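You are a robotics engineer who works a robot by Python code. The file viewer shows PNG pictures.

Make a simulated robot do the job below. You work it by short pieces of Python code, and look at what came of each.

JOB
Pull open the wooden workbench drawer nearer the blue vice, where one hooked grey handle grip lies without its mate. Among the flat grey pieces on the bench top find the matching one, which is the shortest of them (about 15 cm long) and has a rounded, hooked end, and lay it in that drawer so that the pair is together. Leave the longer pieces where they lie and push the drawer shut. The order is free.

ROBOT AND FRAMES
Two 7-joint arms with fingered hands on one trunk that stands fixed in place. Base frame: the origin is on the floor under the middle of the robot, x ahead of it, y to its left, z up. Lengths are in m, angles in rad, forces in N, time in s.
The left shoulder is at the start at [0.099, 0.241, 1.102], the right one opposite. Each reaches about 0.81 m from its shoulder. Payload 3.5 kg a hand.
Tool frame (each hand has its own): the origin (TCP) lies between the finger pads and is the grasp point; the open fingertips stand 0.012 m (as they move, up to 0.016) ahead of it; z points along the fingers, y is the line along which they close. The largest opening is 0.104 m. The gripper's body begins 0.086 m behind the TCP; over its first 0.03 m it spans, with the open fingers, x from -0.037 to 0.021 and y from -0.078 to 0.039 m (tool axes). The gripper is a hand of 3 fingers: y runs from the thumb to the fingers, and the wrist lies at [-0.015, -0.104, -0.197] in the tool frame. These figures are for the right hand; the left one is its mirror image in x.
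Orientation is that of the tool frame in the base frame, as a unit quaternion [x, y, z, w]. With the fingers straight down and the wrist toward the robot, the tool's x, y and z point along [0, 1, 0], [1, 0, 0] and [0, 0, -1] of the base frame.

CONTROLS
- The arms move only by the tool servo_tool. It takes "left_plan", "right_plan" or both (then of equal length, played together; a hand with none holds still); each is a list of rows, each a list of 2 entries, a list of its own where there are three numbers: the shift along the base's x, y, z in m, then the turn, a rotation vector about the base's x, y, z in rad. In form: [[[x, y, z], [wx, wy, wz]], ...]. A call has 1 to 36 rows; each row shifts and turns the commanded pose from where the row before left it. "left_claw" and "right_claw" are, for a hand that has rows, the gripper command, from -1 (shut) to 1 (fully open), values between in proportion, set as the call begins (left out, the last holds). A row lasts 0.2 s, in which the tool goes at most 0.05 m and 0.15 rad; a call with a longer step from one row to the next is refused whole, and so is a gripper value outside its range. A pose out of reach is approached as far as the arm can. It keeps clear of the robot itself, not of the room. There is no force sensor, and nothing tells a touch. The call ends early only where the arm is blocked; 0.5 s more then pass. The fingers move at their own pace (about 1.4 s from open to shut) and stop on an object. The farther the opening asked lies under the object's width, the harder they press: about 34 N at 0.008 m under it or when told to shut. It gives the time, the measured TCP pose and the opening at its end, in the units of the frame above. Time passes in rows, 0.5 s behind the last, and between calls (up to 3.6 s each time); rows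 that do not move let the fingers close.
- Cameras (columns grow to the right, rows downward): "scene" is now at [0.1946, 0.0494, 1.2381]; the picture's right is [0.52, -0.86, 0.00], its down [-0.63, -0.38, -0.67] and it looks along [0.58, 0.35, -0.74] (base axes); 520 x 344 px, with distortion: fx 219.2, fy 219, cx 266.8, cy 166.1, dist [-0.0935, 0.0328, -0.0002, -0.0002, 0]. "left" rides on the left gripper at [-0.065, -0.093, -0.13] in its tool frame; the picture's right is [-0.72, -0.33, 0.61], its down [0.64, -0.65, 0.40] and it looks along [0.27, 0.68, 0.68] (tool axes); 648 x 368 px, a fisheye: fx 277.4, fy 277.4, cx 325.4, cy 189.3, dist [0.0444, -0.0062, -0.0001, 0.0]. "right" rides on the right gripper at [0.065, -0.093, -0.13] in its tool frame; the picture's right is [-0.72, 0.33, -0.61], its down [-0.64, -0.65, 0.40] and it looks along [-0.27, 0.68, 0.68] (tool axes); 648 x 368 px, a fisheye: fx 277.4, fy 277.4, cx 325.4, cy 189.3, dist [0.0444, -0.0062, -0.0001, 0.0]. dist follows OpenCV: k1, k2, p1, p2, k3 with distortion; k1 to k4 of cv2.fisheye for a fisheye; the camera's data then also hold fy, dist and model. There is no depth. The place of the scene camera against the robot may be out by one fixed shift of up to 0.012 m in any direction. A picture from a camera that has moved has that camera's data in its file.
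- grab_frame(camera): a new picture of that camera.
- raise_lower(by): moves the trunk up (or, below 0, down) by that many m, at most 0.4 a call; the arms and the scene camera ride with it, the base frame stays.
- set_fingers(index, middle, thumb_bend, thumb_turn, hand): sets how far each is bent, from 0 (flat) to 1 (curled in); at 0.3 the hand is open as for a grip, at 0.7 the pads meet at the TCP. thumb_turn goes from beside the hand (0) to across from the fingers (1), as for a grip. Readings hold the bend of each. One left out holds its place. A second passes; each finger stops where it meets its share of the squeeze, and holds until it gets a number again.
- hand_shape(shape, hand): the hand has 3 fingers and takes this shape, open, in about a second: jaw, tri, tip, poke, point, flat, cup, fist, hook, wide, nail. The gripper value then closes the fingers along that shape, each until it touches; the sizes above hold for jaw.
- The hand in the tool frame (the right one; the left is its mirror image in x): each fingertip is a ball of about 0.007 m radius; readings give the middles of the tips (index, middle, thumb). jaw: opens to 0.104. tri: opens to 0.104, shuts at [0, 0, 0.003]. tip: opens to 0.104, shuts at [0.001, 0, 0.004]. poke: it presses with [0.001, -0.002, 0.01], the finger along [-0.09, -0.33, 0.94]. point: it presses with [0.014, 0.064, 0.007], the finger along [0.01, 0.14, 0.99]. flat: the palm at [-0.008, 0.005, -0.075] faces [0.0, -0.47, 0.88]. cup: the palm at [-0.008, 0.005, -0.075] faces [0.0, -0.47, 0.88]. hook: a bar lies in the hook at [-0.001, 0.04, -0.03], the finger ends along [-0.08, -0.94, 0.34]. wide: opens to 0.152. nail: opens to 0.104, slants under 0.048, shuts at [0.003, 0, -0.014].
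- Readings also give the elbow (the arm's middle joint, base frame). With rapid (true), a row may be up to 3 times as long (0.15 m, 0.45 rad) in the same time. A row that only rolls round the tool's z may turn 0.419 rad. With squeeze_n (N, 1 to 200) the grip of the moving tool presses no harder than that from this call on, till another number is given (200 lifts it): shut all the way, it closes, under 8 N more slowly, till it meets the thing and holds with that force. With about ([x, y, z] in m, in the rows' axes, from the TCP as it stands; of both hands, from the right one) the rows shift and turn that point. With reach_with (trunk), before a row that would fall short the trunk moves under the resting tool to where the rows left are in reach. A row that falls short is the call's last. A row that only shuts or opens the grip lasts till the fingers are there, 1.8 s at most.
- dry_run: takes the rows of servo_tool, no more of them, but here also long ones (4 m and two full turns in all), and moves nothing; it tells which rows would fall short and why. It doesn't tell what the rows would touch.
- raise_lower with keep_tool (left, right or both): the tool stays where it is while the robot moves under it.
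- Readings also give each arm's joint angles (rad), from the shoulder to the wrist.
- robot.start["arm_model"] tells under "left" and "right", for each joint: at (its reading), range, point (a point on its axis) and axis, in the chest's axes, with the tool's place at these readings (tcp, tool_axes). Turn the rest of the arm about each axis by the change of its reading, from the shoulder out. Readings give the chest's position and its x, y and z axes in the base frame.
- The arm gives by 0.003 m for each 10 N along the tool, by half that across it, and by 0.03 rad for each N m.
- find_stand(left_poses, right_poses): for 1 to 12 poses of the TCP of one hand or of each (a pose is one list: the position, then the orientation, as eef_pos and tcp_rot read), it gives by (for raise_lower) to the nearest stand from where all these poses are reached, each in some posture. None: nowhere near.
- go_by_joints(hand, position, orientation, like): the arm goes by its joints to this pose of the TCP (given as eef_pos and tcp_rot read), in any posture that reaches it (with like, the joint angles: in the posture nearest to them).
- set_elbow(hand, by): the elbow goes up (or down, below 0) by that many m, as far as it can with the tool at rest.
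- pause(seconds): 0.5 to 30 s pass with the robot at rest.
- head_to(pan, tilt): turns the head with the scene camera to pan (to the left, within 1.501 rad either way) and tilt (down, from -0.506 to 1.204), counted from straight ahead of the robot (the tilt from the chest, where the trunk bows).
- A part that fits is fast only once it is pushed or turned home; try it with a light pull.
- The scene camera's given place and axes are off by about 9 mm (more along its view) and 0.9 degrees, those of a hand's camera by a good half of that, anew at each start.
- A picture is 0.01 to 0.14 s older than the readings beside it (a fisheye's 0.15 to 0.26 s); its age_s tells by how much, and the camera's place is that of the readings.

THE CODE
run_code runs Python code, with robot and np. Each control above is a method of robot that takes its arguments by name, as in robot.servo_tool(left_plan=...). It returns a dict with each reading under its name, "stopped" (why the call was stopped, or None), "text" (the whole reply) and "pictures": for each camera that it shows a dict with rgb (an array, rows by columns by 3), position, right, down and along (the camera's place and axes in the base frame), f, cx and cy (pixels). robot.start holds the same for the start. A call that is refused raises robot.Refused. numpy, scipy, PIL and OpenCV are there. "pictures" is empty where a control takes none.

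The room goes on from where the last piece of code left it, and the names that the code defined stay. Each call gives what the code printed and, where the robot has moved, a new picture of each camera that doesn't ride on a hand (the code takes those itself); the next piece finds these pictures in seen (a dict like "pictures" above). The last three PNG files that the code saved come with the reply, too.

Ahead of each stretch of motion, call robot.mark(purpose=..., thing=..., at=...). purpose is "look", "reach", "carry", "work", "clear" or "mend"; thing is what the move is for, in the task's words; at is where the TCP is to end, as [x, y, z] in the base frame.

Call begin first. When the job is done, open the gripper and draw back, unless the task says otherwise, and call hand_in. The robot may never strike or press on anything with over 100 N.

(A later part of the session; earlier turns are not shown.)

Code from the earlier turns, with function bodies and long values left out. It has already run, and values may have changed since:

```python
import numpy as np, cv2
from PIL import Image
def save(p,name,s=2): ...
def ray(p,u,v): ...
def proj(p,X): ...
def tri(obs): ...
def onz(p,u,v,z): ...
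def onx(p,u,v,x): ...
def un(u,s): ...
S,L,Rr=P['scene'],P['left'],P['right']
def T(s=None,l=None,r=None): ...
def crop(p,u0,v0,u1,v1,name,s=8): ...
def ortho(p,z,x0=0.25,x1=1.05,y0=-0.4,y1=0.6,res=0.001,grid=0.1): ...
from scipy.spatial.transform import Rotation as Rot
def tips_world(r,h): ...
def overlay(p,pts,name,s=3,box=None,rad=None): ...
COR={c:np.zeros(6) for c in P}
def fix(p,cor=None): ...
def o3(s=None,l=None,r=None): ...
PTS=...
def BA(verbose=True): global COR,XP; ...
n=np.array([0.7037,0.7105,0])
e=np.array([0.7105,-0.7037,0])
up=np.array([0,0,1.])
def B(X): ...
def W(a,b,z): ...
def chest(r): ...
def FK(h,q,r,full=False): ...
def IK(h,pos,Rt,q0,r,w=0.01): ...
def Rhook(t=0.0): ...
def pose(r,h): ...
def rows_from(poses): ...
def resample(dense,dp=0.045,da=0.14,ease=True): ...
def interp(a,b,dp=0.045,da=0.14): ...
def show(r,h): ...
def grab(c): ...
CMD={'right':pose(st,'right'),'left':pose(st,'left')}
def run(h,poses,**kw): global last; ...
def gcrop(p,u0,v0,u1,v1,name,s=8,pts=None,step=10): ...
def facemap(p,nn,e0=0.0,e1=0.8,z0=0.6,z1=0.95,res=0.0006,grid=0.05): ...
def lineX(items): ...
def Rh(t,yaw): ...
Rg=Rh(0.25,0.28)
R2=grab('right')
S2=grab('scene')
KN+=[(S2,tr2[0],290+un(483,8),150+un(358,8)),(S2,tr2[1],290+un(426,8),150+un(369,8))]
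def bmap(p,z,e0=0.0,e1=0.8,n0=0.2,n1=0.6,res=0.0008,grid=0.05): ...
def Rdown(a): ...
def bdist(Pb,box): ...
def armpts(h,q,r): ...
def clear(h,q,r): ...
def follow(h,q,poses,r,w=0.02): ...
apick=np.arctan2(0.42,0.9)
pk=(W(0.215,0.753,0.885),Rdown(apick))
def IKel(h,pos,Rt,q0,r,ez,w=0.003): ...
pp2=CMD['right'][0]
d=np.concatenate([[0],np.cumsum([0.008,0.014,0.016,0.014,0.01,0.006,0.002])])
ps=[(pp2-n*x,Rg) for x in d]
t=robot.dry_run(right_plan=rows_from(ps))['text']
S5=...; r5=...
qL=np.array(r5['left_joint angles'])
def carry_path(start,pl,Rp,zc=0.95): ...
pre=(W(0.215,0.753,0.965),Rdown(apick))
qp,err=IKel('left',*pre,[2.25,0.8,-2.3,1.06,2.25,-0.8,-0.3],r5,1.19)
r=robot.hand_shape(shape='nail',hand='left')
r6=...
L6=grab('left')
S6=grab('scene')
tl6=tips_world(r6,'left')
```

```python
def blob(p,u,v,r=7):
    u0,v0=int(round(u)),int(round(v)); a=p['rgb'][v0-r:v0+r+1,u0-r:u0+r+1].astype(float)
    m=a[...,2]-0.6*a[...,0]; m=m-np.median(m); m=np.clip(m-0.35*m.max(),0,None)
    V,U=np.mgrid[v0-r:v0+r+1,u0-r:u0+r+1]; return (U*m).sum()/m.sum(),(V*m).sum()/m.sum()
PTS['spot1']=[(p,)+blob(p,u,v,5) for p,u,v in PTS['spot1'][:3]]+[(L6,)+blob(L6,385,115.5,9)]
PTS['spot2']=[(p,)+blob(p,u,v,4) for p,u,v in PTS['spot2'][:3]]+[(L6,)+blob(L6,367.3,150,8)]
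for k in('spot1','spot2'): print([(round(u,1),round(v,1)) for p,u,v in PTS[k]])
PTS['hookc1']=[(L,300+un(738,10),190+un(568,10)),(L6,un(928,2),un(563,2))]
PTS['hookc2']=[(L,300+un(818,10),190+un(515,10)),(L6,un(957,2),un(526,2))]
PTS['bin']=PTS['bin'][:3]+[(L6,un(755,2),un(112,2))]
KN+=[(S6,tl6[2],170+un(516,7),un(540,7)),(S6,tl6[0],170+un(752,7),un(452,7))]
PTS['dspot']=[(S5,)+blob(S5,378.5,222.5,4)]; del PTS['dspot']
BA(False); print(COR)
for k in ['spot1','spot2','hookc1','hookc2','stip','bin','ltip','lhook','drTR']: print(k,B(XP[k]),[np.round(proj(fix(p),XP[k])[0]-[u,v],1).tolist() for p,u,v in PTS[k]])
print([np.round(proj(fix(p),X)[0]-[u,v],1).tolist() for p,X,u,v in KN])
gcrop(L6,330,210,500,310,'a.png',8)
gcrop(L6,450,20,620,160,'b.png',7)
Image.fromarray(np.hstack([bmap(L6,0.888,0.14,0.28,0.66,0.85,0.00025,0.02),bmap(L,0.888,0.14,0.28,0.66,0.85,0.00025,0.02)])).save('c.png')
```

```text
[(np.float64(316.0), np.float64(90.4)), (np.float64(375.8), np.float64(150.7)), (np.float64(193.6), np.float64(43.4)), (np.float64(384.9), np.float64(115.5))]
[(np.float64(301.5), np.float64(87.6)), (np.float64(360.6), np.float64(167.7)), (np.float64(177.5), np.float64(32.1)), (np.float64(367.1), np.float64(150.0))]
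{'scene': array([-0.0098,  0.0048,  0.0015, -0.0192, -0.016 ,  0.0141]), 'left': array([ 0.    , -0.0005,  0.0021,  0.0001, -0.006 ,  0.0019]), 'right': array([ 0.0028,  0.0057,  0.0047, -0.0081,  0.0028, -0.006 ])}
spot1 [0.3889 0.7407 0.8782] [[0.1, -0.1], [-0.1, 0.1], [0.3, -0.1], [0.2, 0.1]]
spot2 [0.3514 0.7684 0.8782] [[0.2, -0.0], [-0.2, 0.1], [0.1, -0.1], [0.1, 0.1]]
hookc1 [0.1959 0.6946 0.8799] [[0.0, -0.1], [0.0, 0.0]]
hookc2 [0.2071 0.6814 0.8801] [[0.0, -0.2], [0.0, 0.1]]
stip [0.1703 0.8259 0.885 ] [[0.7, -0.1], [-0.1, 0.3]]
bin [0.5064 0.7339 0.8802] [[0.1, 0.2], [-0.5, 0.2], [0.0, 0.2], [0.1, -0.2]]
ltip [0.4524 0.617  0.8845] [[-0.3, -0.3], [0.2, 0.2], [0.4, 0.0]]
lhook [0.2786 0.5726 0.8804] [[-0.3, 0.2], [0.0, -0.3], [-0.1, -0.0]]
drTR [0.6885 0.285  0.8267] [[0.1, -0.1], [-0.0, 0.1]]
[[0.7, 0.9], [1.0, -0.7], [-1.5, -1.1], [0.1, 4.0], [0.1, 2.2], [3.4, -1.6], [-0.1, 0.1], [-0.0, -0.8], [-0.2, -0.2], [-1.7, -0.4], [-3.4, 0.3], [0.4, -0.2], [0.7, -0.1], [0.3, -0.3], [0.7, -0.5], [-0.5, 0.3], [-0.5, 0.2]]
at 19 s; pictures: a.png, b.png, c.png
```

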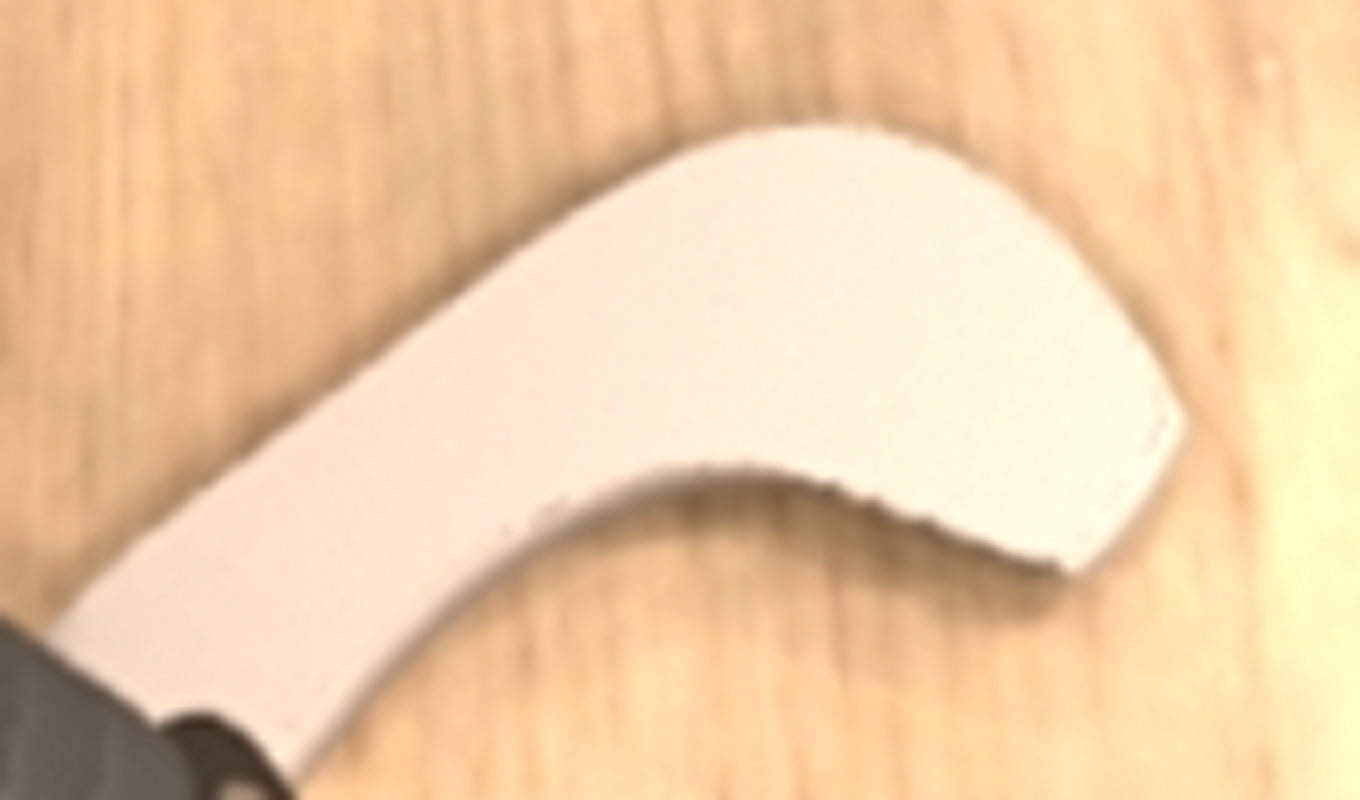

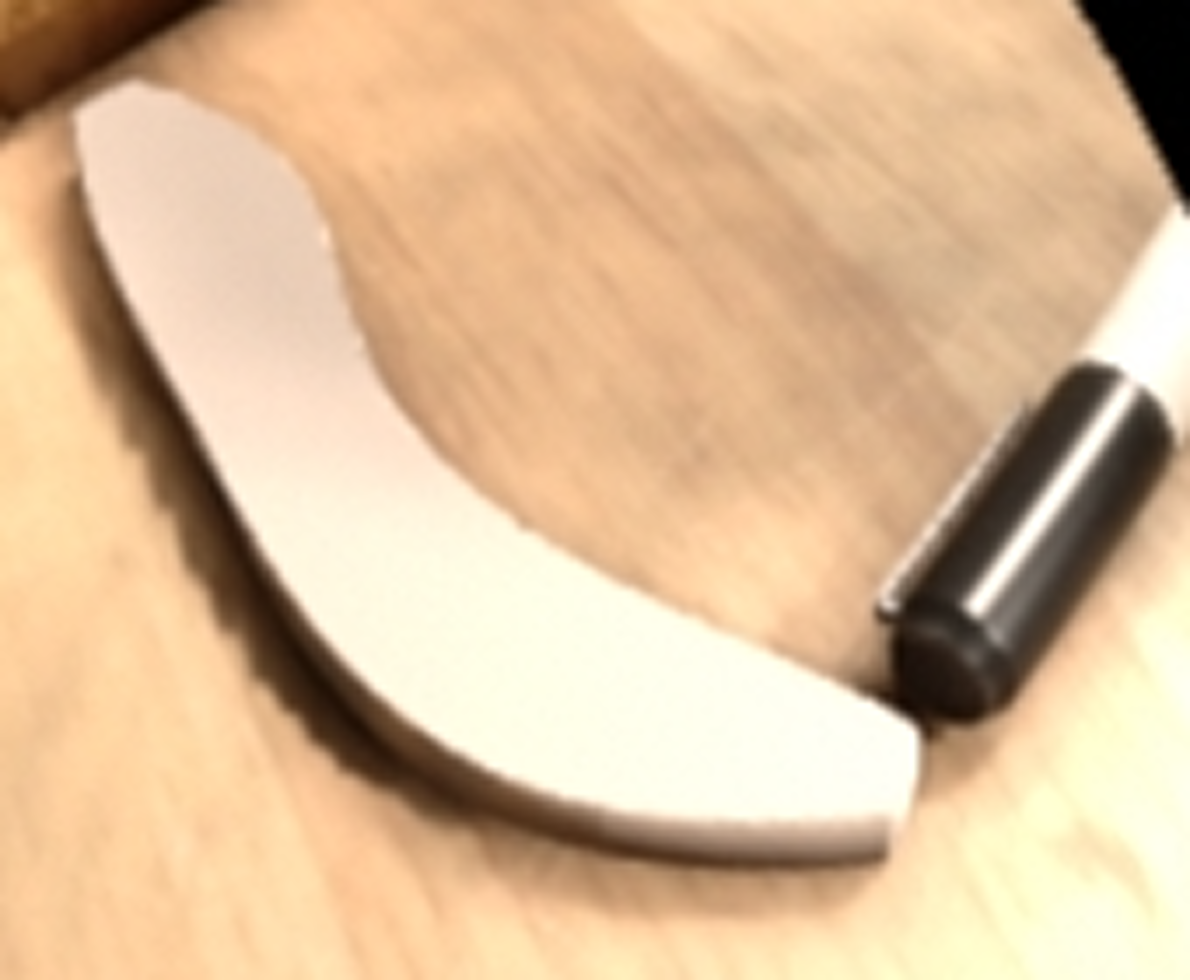

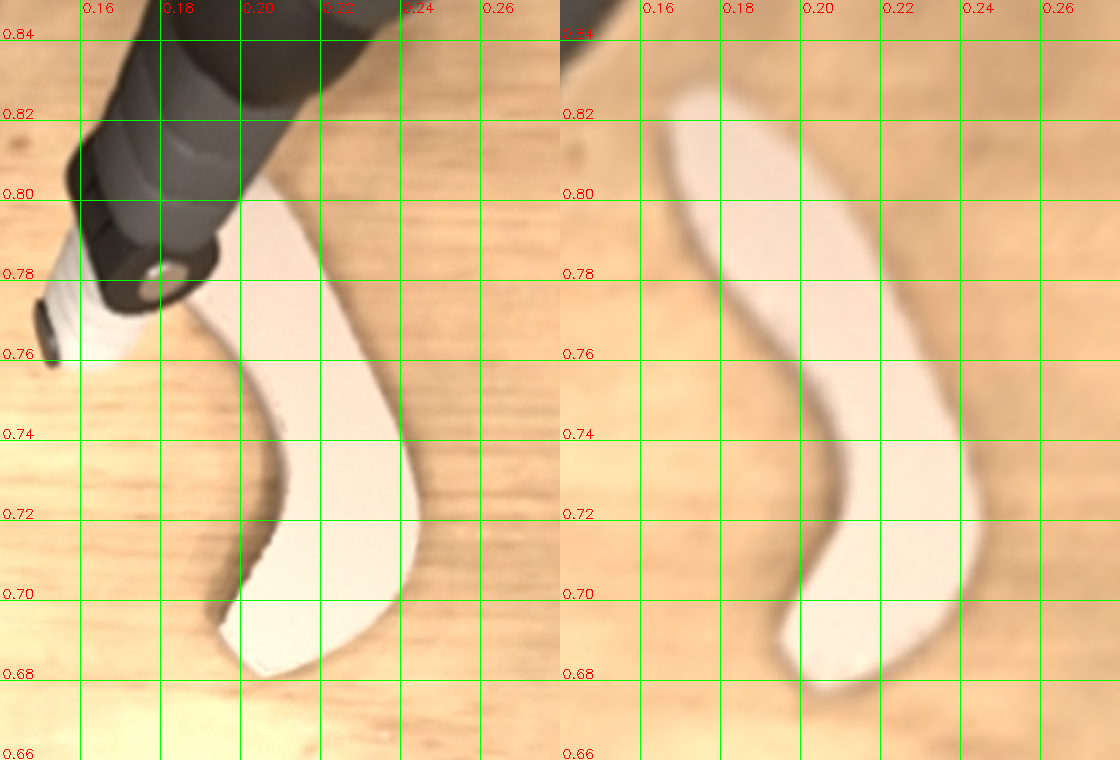

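```python
def rawmap(p,z,e0,e1,n0,n1,res):
    es=np.arange(e0,e1,res); ns=np.arange(n1,n0,-res); N,E=np.meshgrid(ns,es,indexing='ij')
    pts=E.reshape(-1,1)*e+N.reshape(-1,1)*n+z*up
    uv=proj(fix(p),pts).astype(np.float32).reshape(N.shape+(2,))
    return cv2.remap(p['rgb'],uv[...,0],uv[...,1],cv2.INTER_CUBIC),E,N
def seg(p,z):
    im,E,N=rawmap(p,z,0.14,0.28,0.66,0.85,0.00025); f=im.astype(float); ratio=f[...,2]/f[...,0]
    m=((ratio>0.76)&(f[...,0]>200)).astype(np.uint8); k,lab=cv2.connectedComponents(m); i=lab[int((0.85-0.74)/0.00025),int((0.225-0.14)/0.00025)]
    m=lab==i; return m,E,N,im
m,E,N,im=seg(L,0.884); m6,_,_,im6=seg(L6,0.884)
print('centroid L',E[m].mean(),N[m].mean(),'area',m.sum()*0.00025**2)
mm=np.where(N<0.765,m6,m); print('centroid mix',E[mm].mean(),N[mm].mean())
cm=np.array([E[mm].mean(),N[mm].mean()])
for a in(15,20,25,30):
    d=np.array([np.cos(np.radians(a)),np.sin(np.radians(a))]); t=(E-cm[0])*d[0]+(N-cm[1])*d[1]; s=-(E-cm[0])*d[1]+(N-cm[1])*d[0]
    out=[]
    for ds in(-0.005,0,0.005):
        k=m6&(abs(s-ds)<0.0004); out.append((round(t[k].min(),4),round(t[k].max(),4)))
    print(a,np.array(out).tolist())
im[m]=im[m]//2; im6[m6]=im6[m6]//2; Image.fromarray(np.hstack([im,im6])).save('a.png')
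o1,d1=ray(fix(L6),450+un(800,7),20+un(822,7)); o2,d2=ray(fix(L6),450+un(800,7),20+un(864,7))
Pb=o2+d2*(0.879-o2[2])/d2[2]; hd=np.linalg.norm((Pb-o1)[:2]); print('thickness of other piece',o1[2]+d1[2]*hd/np.linalg.norm(d1[:2])-0.879)
```

```text
centroid L 0.21063879828209525 0.7539450413167085 area 0.004598624999999999
centroid mix 0.21122264308081826 0.7535358951295995
15 [[-0.0033, 0.024], [-0.0038, 0.0231], [-0.0053, 0.0217]]
20 [[-0.0038, 0.0231], [-0.0038, 0.0225], [-0.0047, 0.0221]]
25 [[-0.0042, 0.0226], [-0.0038, 0.0224], [-0.0039, 0.0224]]
30 [[-0.0048, 0.0222], [-0.0038, 0.0224], [-0.0035, 0.0228]]
thickness of other piece 0.00856230213059983
at 19 s; pictures: a.png
```

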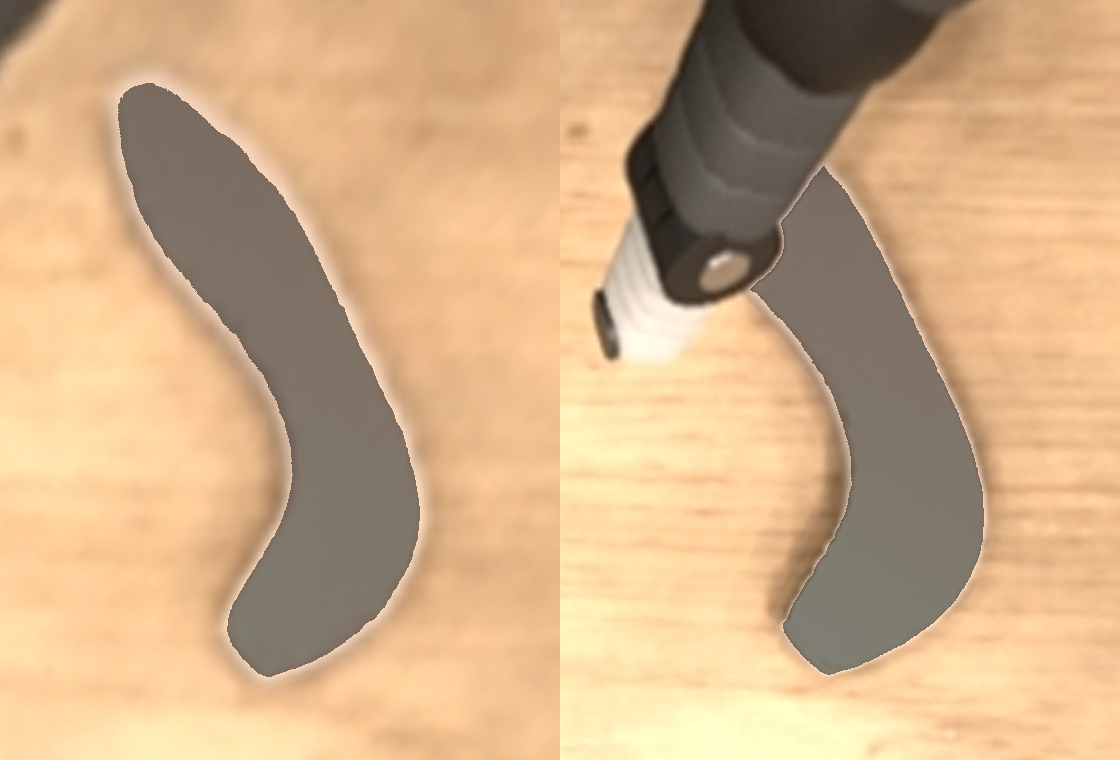

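```python
g=W(0.219,0.7562,0.0); Rk=Rdown(np.radians(25))
p1=g+up*0.905
a,b=CMD['left'],(p1,Rk)
fr=[0,0.18,0.4,0.6,0.78,0.92,1.0]
ps=[(a[0]+(b[0]-a[0])*f,Rot.from_rotvec(f*Rot.from_matrix(b[1]@a[1].T).as_rotvec()).as_matrix()@a[1]) for f in fr]
r7=run('left',ps,left_claw=-0.24)
L7=grab('left'); S7=grab('scene'); tl7=tips_world(r7,'left'); print(B(tl7))
gcrop(L7,280,150,520,368,'a.png',5,np.vstack([tl7,tl7*[1,1,0]+up*0.886])); gcrop(S7,210,30,310,130,'b.png',10,tl7)
```

```text
stopped None
left pos [0.6882, 0.3825, 0.9055] B [0.2198 0.7561 0.9055] rot [0.818, 0.576, -0.002, -0.001] gap 0.0401 bend [0.65, 0.93, 0.43, 1.0]
 tips [[-0.001, 0.0263, -0.0137], [0.0092, -0.0025, -0.0464], [-0.0013, -0.0283, -0.0158]] q [2.072, 0.813, -2.133, 1.04, 2.105, -0.744, -0.302] elbow [0.3192, 0.444, 1.1483] chest [0.0802, 0.0003, 1.107]
[[0.2441 0.7663 0.9191]
 [0.2138 0.7635 0.9519]
 [0.1948 0.743  0.9214]]
at 23 s; pictures: scene, a.png, b.png
```

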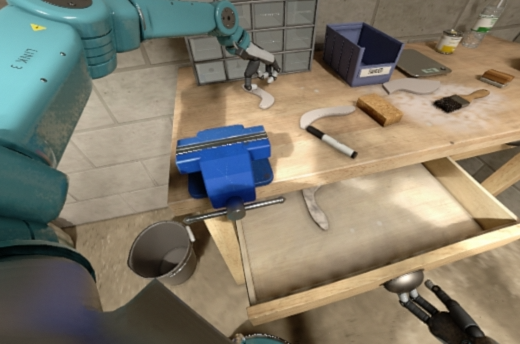

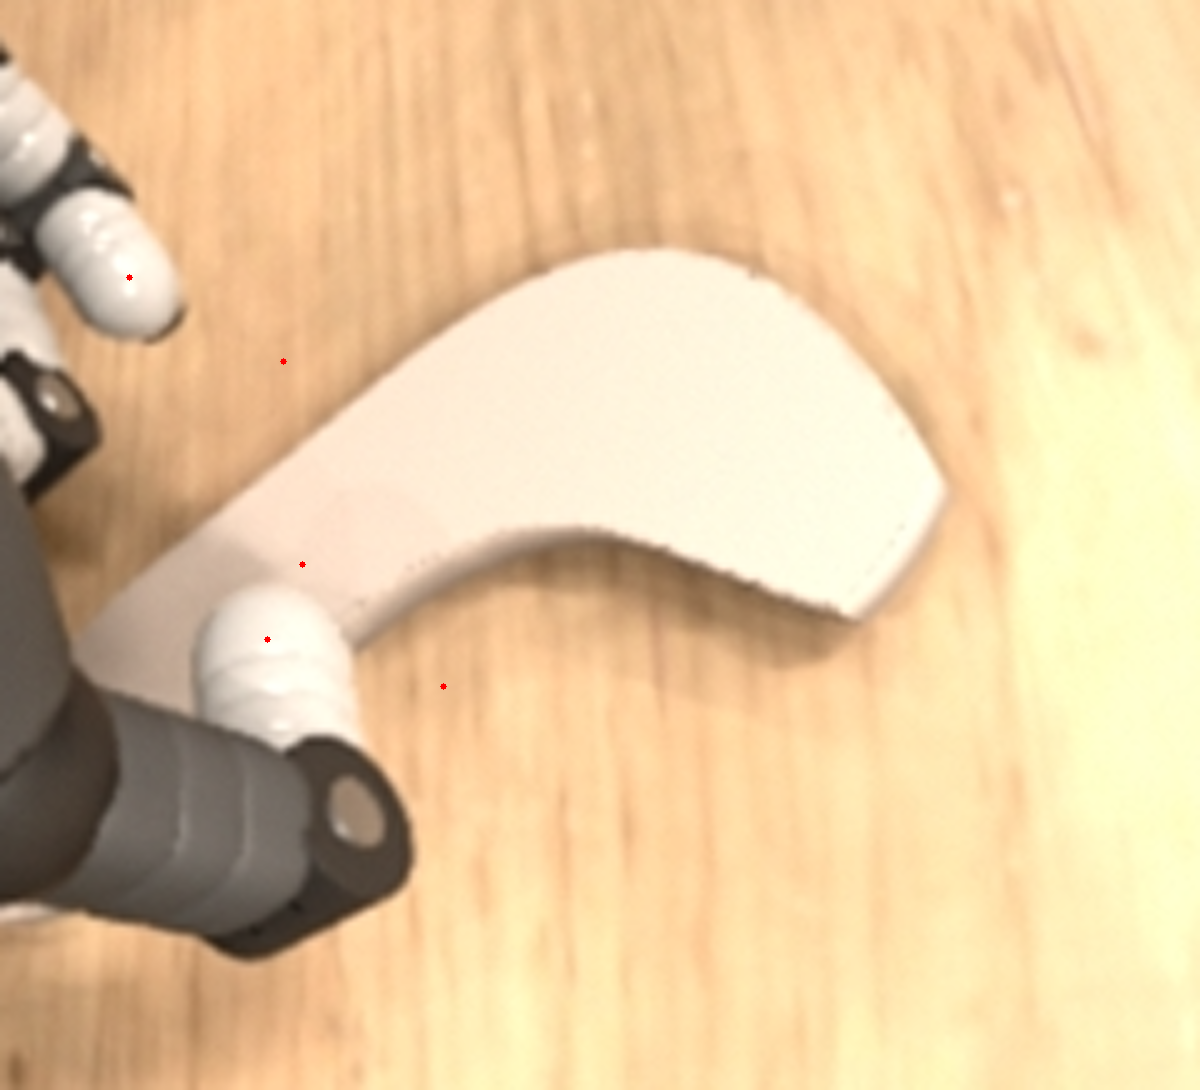

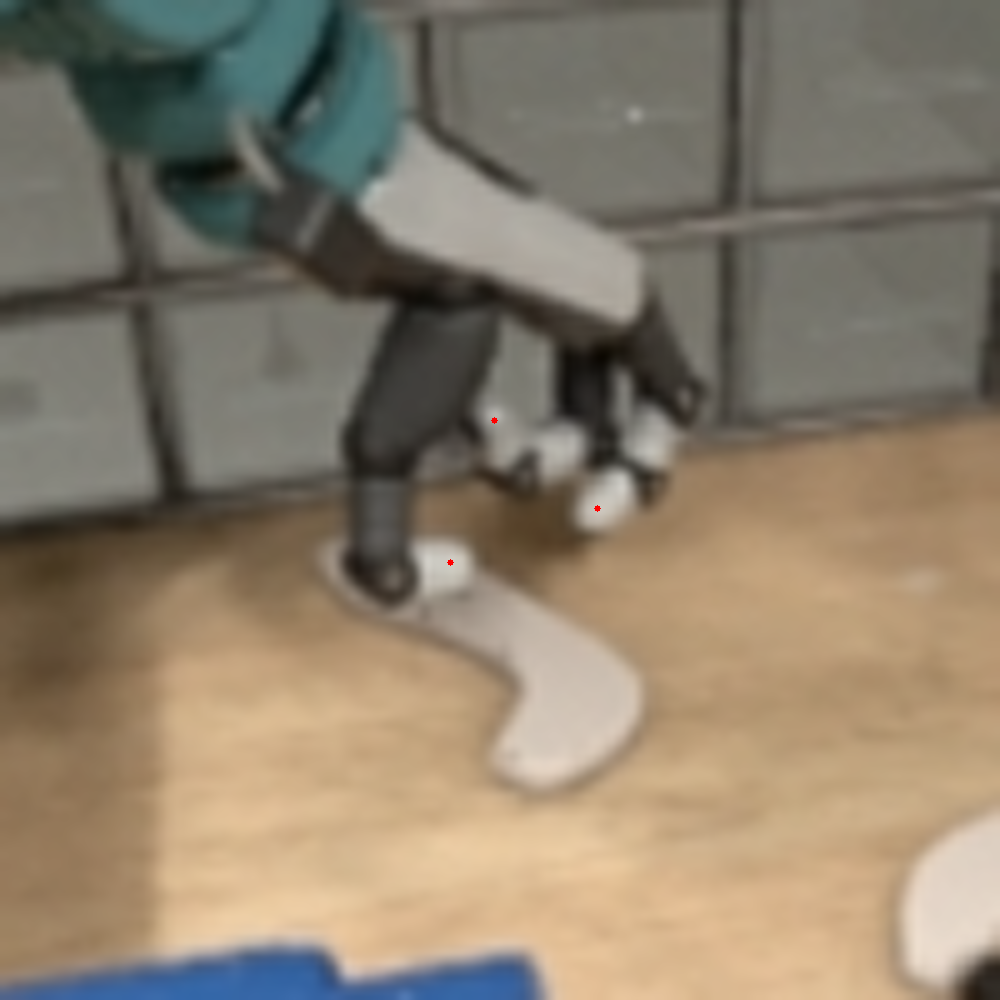

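```python
from scipy.ndimage import gaussian_filter
def ncc(pa,pb,box,zs,res=0.0005):
    out=[]
    for z in zs:
        a=rawmap(pa,z,*box,res)[0].astype(float)[...,2]; b=rawmap(pb,z,*box,res)[0].astype(float)[...,2]
        a=gaussian_filter(a,1.5)-gaussian_filter(a,12); b=gaussian_filter(b,1.5)-gaussian_filter(b,12)
        out.append((a*b).sum()/np.sqrt((a*a).sum()*(b*b).sum()))
    i=int(np.argmax(out)); return round(zs[i],4),round(out[i],3)
zs=np.arange(0.865,0.9,0.0005)
for nm,pa,pb in(('6-7',L6,L7),('0-7',L,L7),('0-6',L,L6)):
    print(nm,'spots',ncc(pa,pb,(0.31,0.41,0.69,0.78),zs),'wood',ncc(pa,pb,(0.25,0.32,0.67,0.76),zs),'piece',ncc(pa,pb,(0.215,0.255,0.69,0.77),zs))
m7,E,N,im7=seg(L7,0.885)
d=np.array([np.cos(np.radians(25)),np.sin(np.radians(25))]); c=B(tl7[[0,2]]).mean(0)[:2]
t=(E-c[0])*d[0]+(N-c[1])*d[1]; s=-(E-c[0])*d[1]+(N-c[1])*d[0]
print('mid',c,'cm along',-(cm[0]-c[0])*d[1]+(cm[1]-c[1])*d[0])
for ds in(-0.01,-0.005,0,0.005):
    k=m7&(abs(s-ds)<0.0004); print(ds,t[k].min(),t[k].max())
```

```text
6-7 spots (np.float64(0.878), np.float64(0.983)) wood (np.float64(0.878), np.float64(0.947)) piece (np.float64(0.8855), np.float64(0.982))
0-7 spots (np.float64(0.8785), np.float64(0.926)) wood (np.float64(0.8785), np.float64(0.786)) piece (np.float64(0.8855), np.float64(0.922))
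0-6 spots (np.float64(0.8775), np.float64(0.926)) wood (np.float64(0.877), np.float64(0.792)) piece (np.float64(0.8855), np.float64(0.914))
code24:8: RuntimeWarning: invalid value encountered in divide
  im,E,N=rawmap(p,z,0.14,0.28,0.66,0.85,0.00025); f=im.astype(float); ratio=f[...,2]/f[...,0]
mid [0.2194 0.7546] cm along 0.002463613778069516
-0.01 -0.014030317513580665 0.01436325932761209
-0.005 -0.013171033319997213 0.014346771365936564
0 -0.012749635204043252 0.014330283404261037
0.005 -0.01287177773115394 0.013966296114502348
at 23 s; pictures: none, as the robot has not moved
```

```python
dv=e*d[0]+n*d[1]; sv=-e*d[1]+n*d[0]
g2=g+0.0008*dv+0.0018*sv
ps=[CMD['left']]+[(g2+up*z,Rk) for z in(0.893,0.882,0.875,0.8715,0.8697)]
r8=run('left',ps)
L8=grab('left'); S8=grab('scene'); tl8=tips_world(r8,'left'); print(B(tl8))
gcrop(L8,260,120,520,368,'a.png',4,tl8); gcrop(S8,210,40,310,130,'b.png',10,tl8)
```

```text
stopped None
left pos [0.6893, 0.3841, 0.8724] B [0.2195 0.758  0.8724] rot [0.818, 0.576, 0.0, 0.002] gap 0.0401 bend [0.66, 0.93, 0.43, 1.0]
 tips [[-0.0012, 0.0259, -0.0147], [0.0092, -0.0025, -0.0464], [-0.0018, -0.0278, -0.015]] q [1.99, 0.813, -2.107, 1.026, 2.1, -0.686, -0.325] elbow [0.3242, 0.4436, 1.1318] chest [0.0798, 0.0002, 1.1071]
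[[0.2434 0.7678 0.8872]
 [0.2131 0.7653 0.9188]
 [0.195  0.7446 0.8873]]
at 24 s; pictures: scene, a.png, b.png
```

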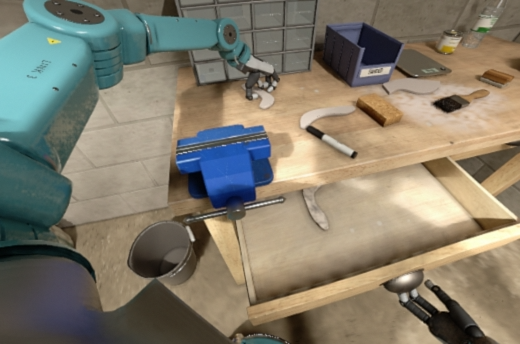

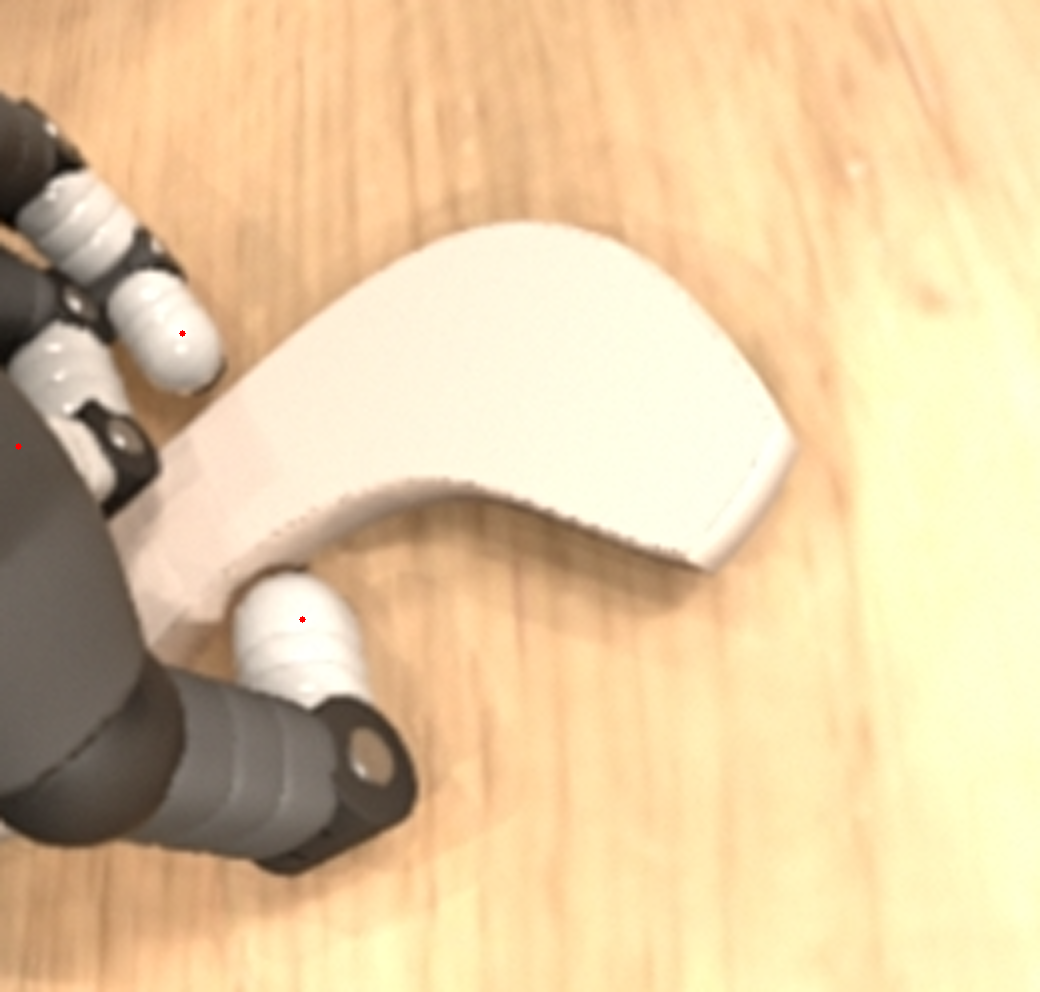

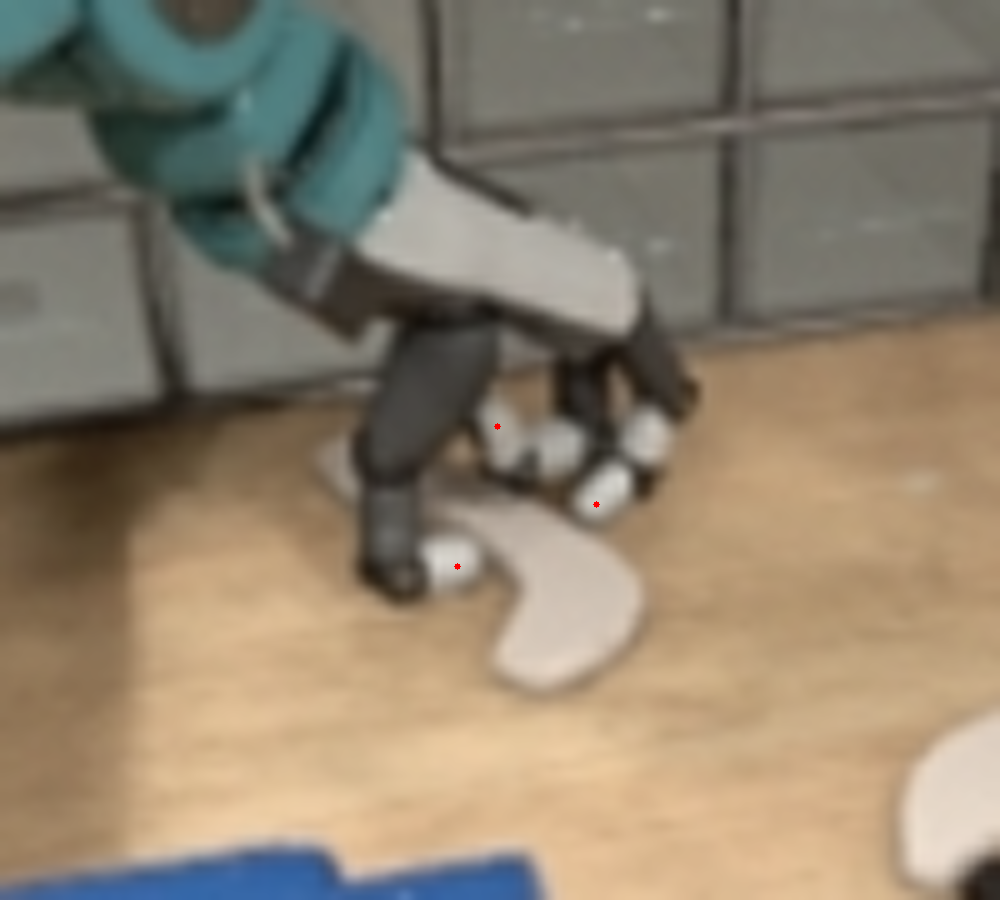

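```python
r9=robot.servo_tool(left_plan=[[[0,0,0],[0,0,0]]],left_claw=-1,squeeze_n=5); show(r9,'left')
L9=grab('left'); S9=grab('scene'); tl9=tips_world(r9,'left'); print(B(tl9))
gcrop(L9,260,120,520,368,'a.png',4,tl9); gcrop(S9,210,40,310,130,'b.png',10,tl9)
```

```text
stopped None
left pos [0.6882, 0.3839, 0.8724] B [0.2188 0.757  0.8724] rot [0.818, 0.576, 0.0, 0.001] gap 0.0297 bend [0.71, 0.93, 0.5, 1.0]
 tips [[-0.0014, 0.0197, -0.0143], [0.0092, -0.0025, -0.0464], [-0.0008, -0.0223, -0.0151]] q [1.99, 0.813, -2.107, 1.026, 2.1, -0.688, -0.325] elbow [0.3242, 0.4436, 1.1318] chest [0.0799, 0.0001, 1.107]
[[0.2372 0.7641 0.8867]
 [0.2126 0.7643 0.9188]
 [0.1989 0.7469 0.8875]]
at 25 s; pictures: scene, a.png, b.png
```

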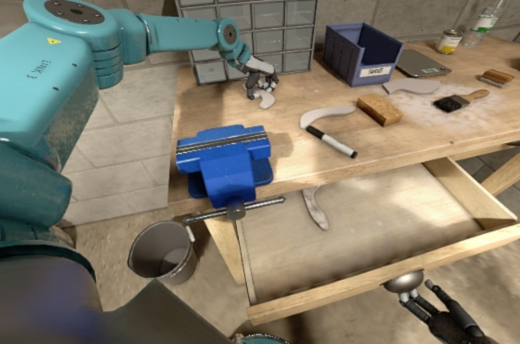

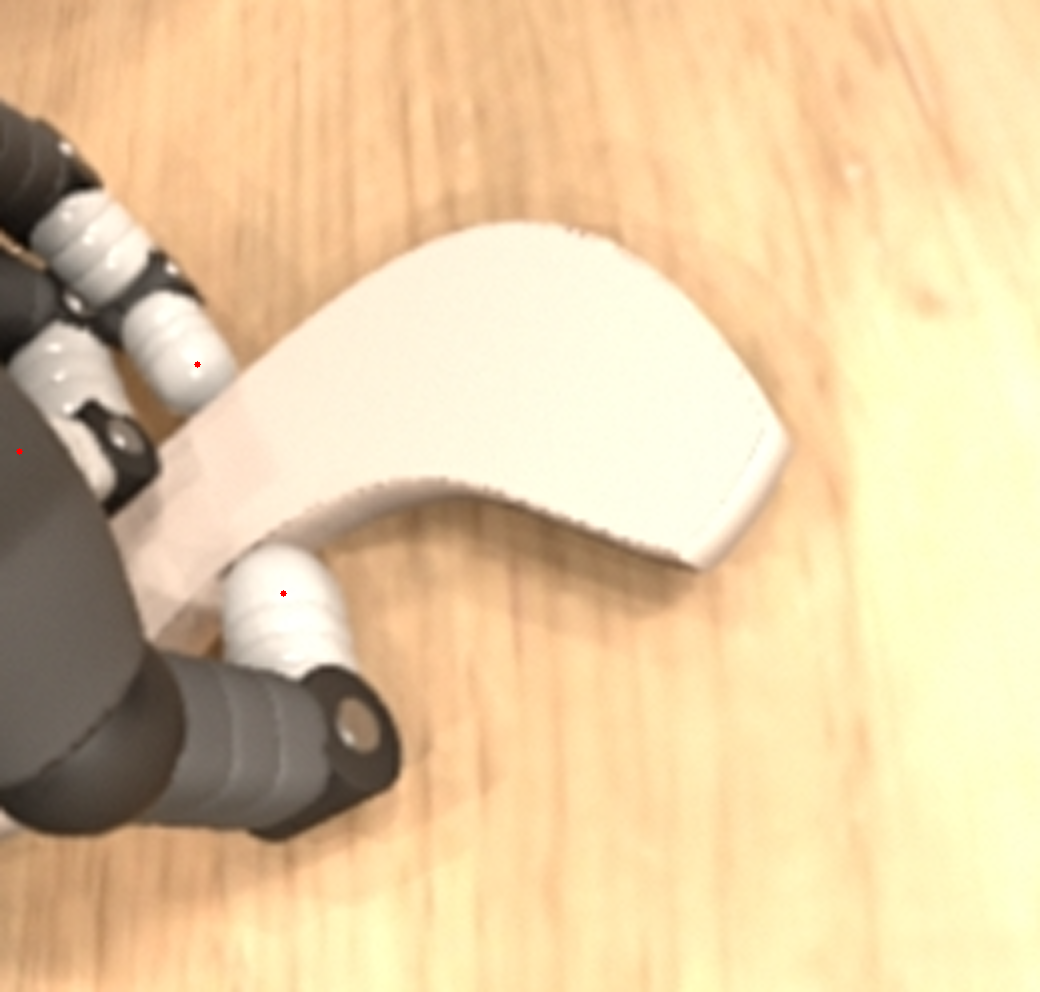

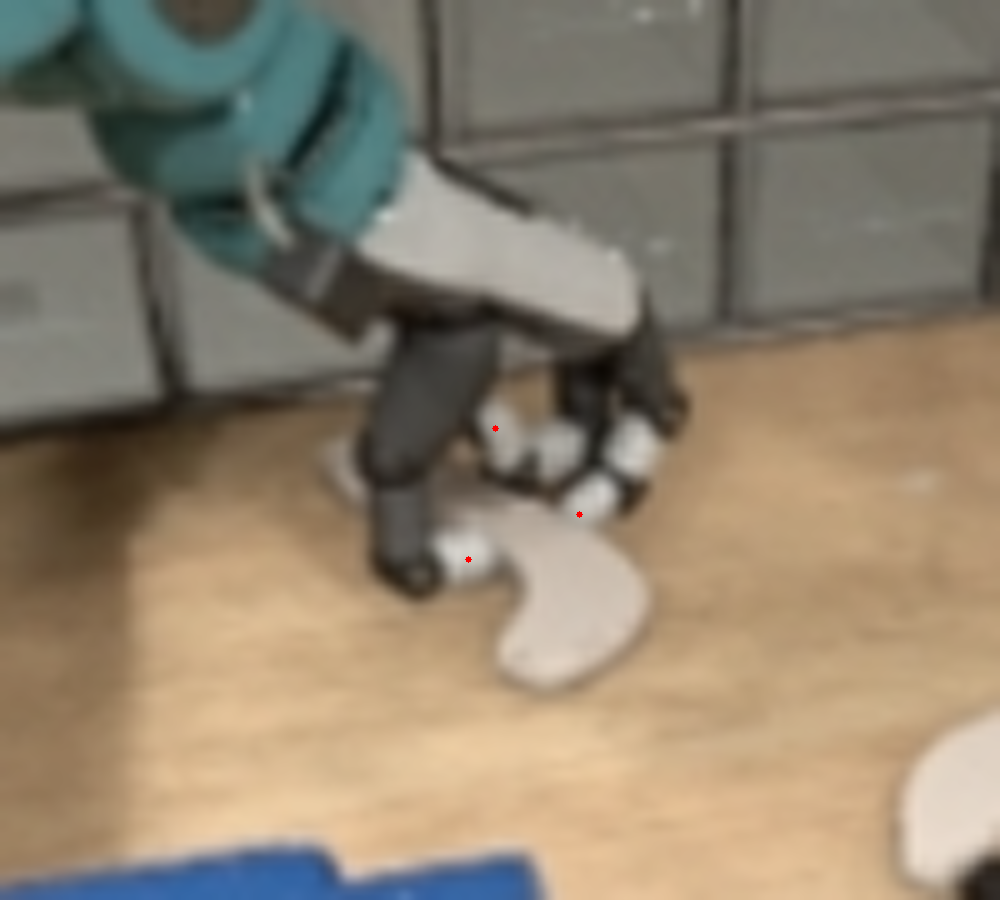

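```python
pl=W(0.375,0.34,0.72)
robot.mark(purpose='carry',thing='shortest grey piece with the hooked end, into the drawer',at=pl.tolist())
c0=CMD['left'][0]
r10=run('left',[(c0+up*0.008*i,Rk) for i in range(6)])
L10=grab('left'); S10=grab('scene'); tl10=tips_world(r10,'left'); print(B(tl10))
gcrop(L10,260,120,520,368,'a.png',4,tl10); gcrop(S10,210,30,310,130,'b.png',10,tl10)
```

```text
stopped None
left pos [0.6891, 0.3852, 0.9099] B [0.2185 0.7586 0.9099] rot [0.818, 0.575, -0.001, -0.001] gap 0.0212 bend [0.72, 0.99, 0.5, 1.0]
 tips [[-0.003, 0.0169, -0.0139], [0.0094, -0.0033, -0.0561], [-0.0022, -0.019, -0.0147]] q [2.07, 0.812, -2.122, 1.026, 2.108, -0.759, -0.314] elbow [0.316, 0.4412, 1.1485] chest [0.0797, 0.0009, 1.1072]
[[0.2352 0.763  0.9238]
 [0.2117 0.7658 0.966 ]
 [0.2023 0.7486 0.9247]]
at 27 s; pictures: scene, a.png, b.png
```

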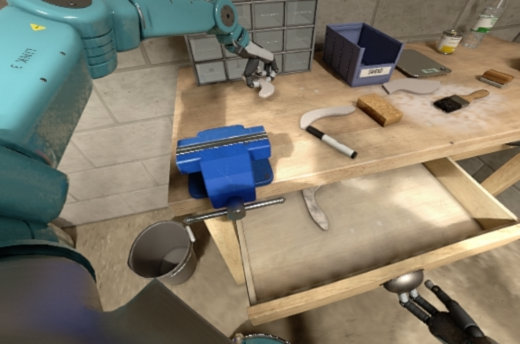

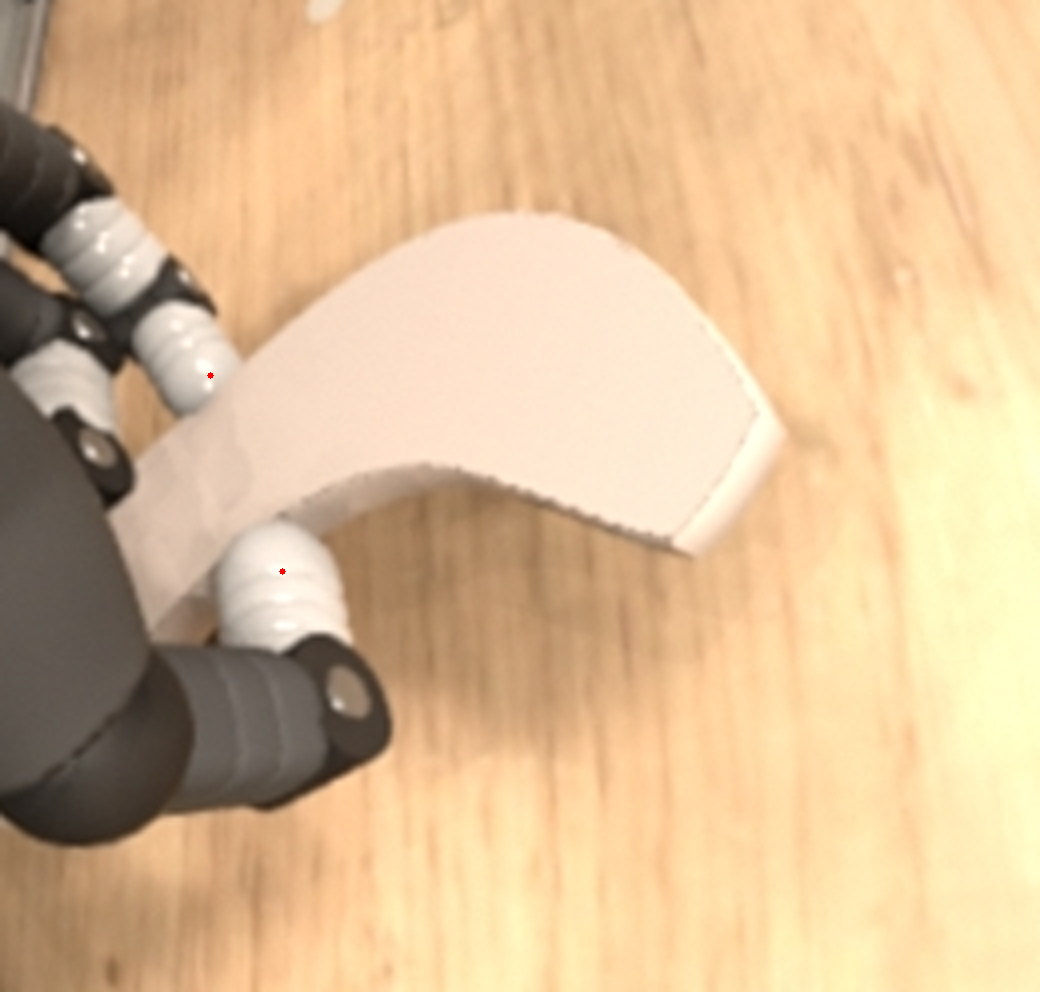

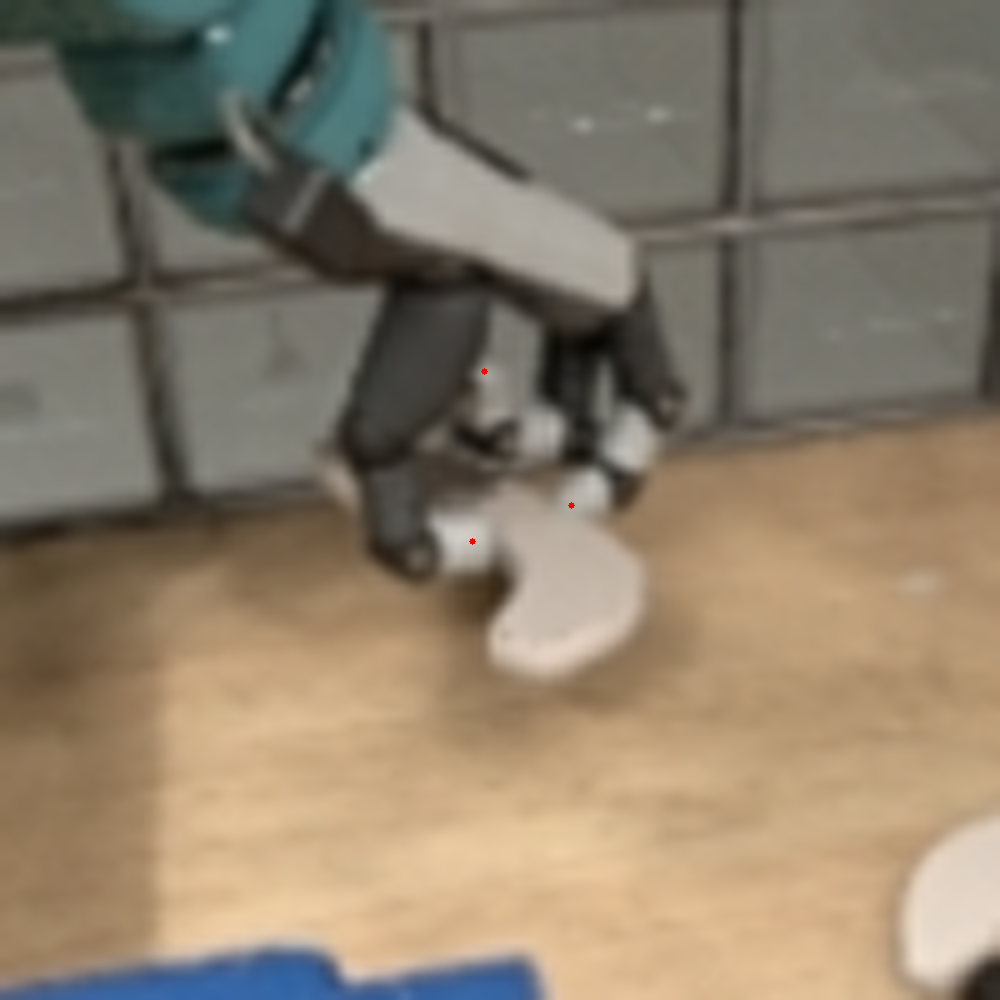

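```python
def Rplace(a,tilt):
    R=Rdown(np.radians(a)); return Rot.from_rotvec(R[:,0]*tilt).as_matrix()@R
Rp=Rplace(90,0.08); print('wrist offset',B(Rp@[0.015,-0.104,-0.197]),'cam',B(Rp@[-0.065,-0.093,-0.13]))
from scipy.interpolate import CubicSpline
from scipy.spatial.transform import Slerp
def carry(Rp,top):
    p,R=CMD['left']
    K=np.array([p,W(0.235,0.715,0.945),W(0.29,0.59,0.965),W(0.34,0.45,0.965),W(0.36,0.365,0.955),top])
    s=np.r_[0,np.cumsum(np.linalg.norm(np.diff(K,axis=0),axis=1))]; s/=s[-1]
    cs=CubicSpline(s,K,bc_type='natural'); sl=Slerp([0,1],Rot.from_matrix([R,Rp]))
    N=18; u=np.linspace(0,1,N+1); u=0.35*u+0.65*(3*u**2-2*u**3)
    return [(cs(x),sl(min(1,max(0,x))).as_matrix()) for x in u]
q10=r10['left_joint angles']
for a,tilt in((90,0.08),(90,0),(80,0.08)):
    Rp=Rplace(a,tilt); top=W(0.365,0.337,0.92); cp=carry(Rp,top)
    dn=interp(cp[-1],(W(0.365,0.347,0.716),Rp),0.03)
    s=follow('left',q10,cp+dn,r10)
    print(a,tilt,'maxstep',max(np.linalg.norm(r[0]) for r in rows_from(cp)),max(np.linalg.norm(r[1]) for r in rows_from(cp)))
    for i in(6,12,18,len(s)-1): q=s[i][0]; print('  ',q.round(2),round(s[i][1],3),B(FK('left',q,r10,True)[2][3]),clear('left',q,r10))
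    print(robot.dry_run(left_plan=rows_from(cp+dn[1:]))['text'])
X,_=tri([(fix(S10),210+un(545,10),30+un(675,10)),(fix(L10),260+un(788,4),120+un(435,4))]); print('hook corner bottom',B(X),_)
gcrop(S2,400,180,470,240,'a.png',12,np.array([fix(R2)['position']]))
```

```text
wrist offset [-0.015  -0.0879  0.2047] cam [ 0.065  -0.0823  0.137 ]
90 0.08 maxstep 0.03517412203603028 0.08344028308773815
   [ 2.47  0.68 -2.43  1.57  1.66 -0.74  0.82] 0.0 [-0.0761  0.5097  1.2413] ('vbody', np.float64(0.15))
   [ 2.56  0.13 -2.33  1.74  1.7  -1.07  1.87] 0.0 [0.0505 0.4172 1.2986] ('vjaw', np.float64(0.167))
   [ 2.49 -0.24 -2.24  1.58  1.93 -1.26  2.29] 0.0 [0.1308 0.3395 1.2735] ('vjaw', np.float64(0.17))
   [ 1.99 -0.4  -2.54  1.37  1.64 -1.05  2.52] 0.0 [0.1862 0.3374 1.1338] ('slab', np.float64(0.106))
every row is in reach
left fingertips at the last pose, as now bent (base frame): [[0.518, 0.0, 0.729], [0.498, -0.003, 0.772], [0.492, -0.024, 0.733]]
90 0 maxstep 0.03517412203603028 0.08325611413200457
   [ 2.48  0.68 -2.43  1.6   1.6  -0.72  0.86] 0.0 [-0.0783  0.5095  1.2421] ('vbody', np.float64(0.148))
   [ 2.55  0.13 -2.31  1.77  1.62 -1.12  1.94] 0.0 [0.0533 0.4165 1.2971] ('vjaw', np.float64(0.167))
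   [ 2.47 -0.26 -2.22  1.58  1.86 -1.33  2.35] 0.0 [0.137  0.3336 1.2682] ('vjaw', np.float64(0.17))
   [ 1.94 -0.4  -2.5   1.36  1.54 -1.17  2.57] 0.0 [0.1874 0.3372 1.1205] ('vjaw', np.float64(0.102))
every row is in reach
left fingertips at the last pose, as now bent (base frame): [[0.517, 0.0, 0.73], [0.495, -0.006, 0.772], [0.491, -0.025, 0.731]]
80 0.08 maxstep 0.03517412203603028 0.07067271914454654
   [ 2.46  0.69 -2.41  1.56  1.68 -0.73  0.74] 0.0 [-0.079   0.5117  1.2378] ('vbody', np.float64(0.15))
   [ 2.57  0.17 -2.32  1.77  1.65 -1.02  1.78] 0.0 [0.0411 0.4249 1.2985] ('vjaw', np.float64(0.167))
   [ 2.51 -0.19 -2.23  1.66  1.84 -1.17  2.2 ] 0.0 [0.122  0.3478 1.2799] ('vjaw', np.float64(0.17))
   [ 2.03 -0.39 -2.57  1.46  1.54 -0.95  2.48] 0.0 [0.1842 0.3396 1.144 ] ('slab', np.float64(0.105))
every row is in reach
left fingertips at the last pose, as now bent (base frame): [[0.52, -0.002, 0.729], [0.499, -0.002, 0.772], [0.49, -0.022, 0.733]]
hook corner bottom [0.2071 0.6833 0.9179] [0.0005, 0.0005]
at 27 s; pictures: scene, a.png
```

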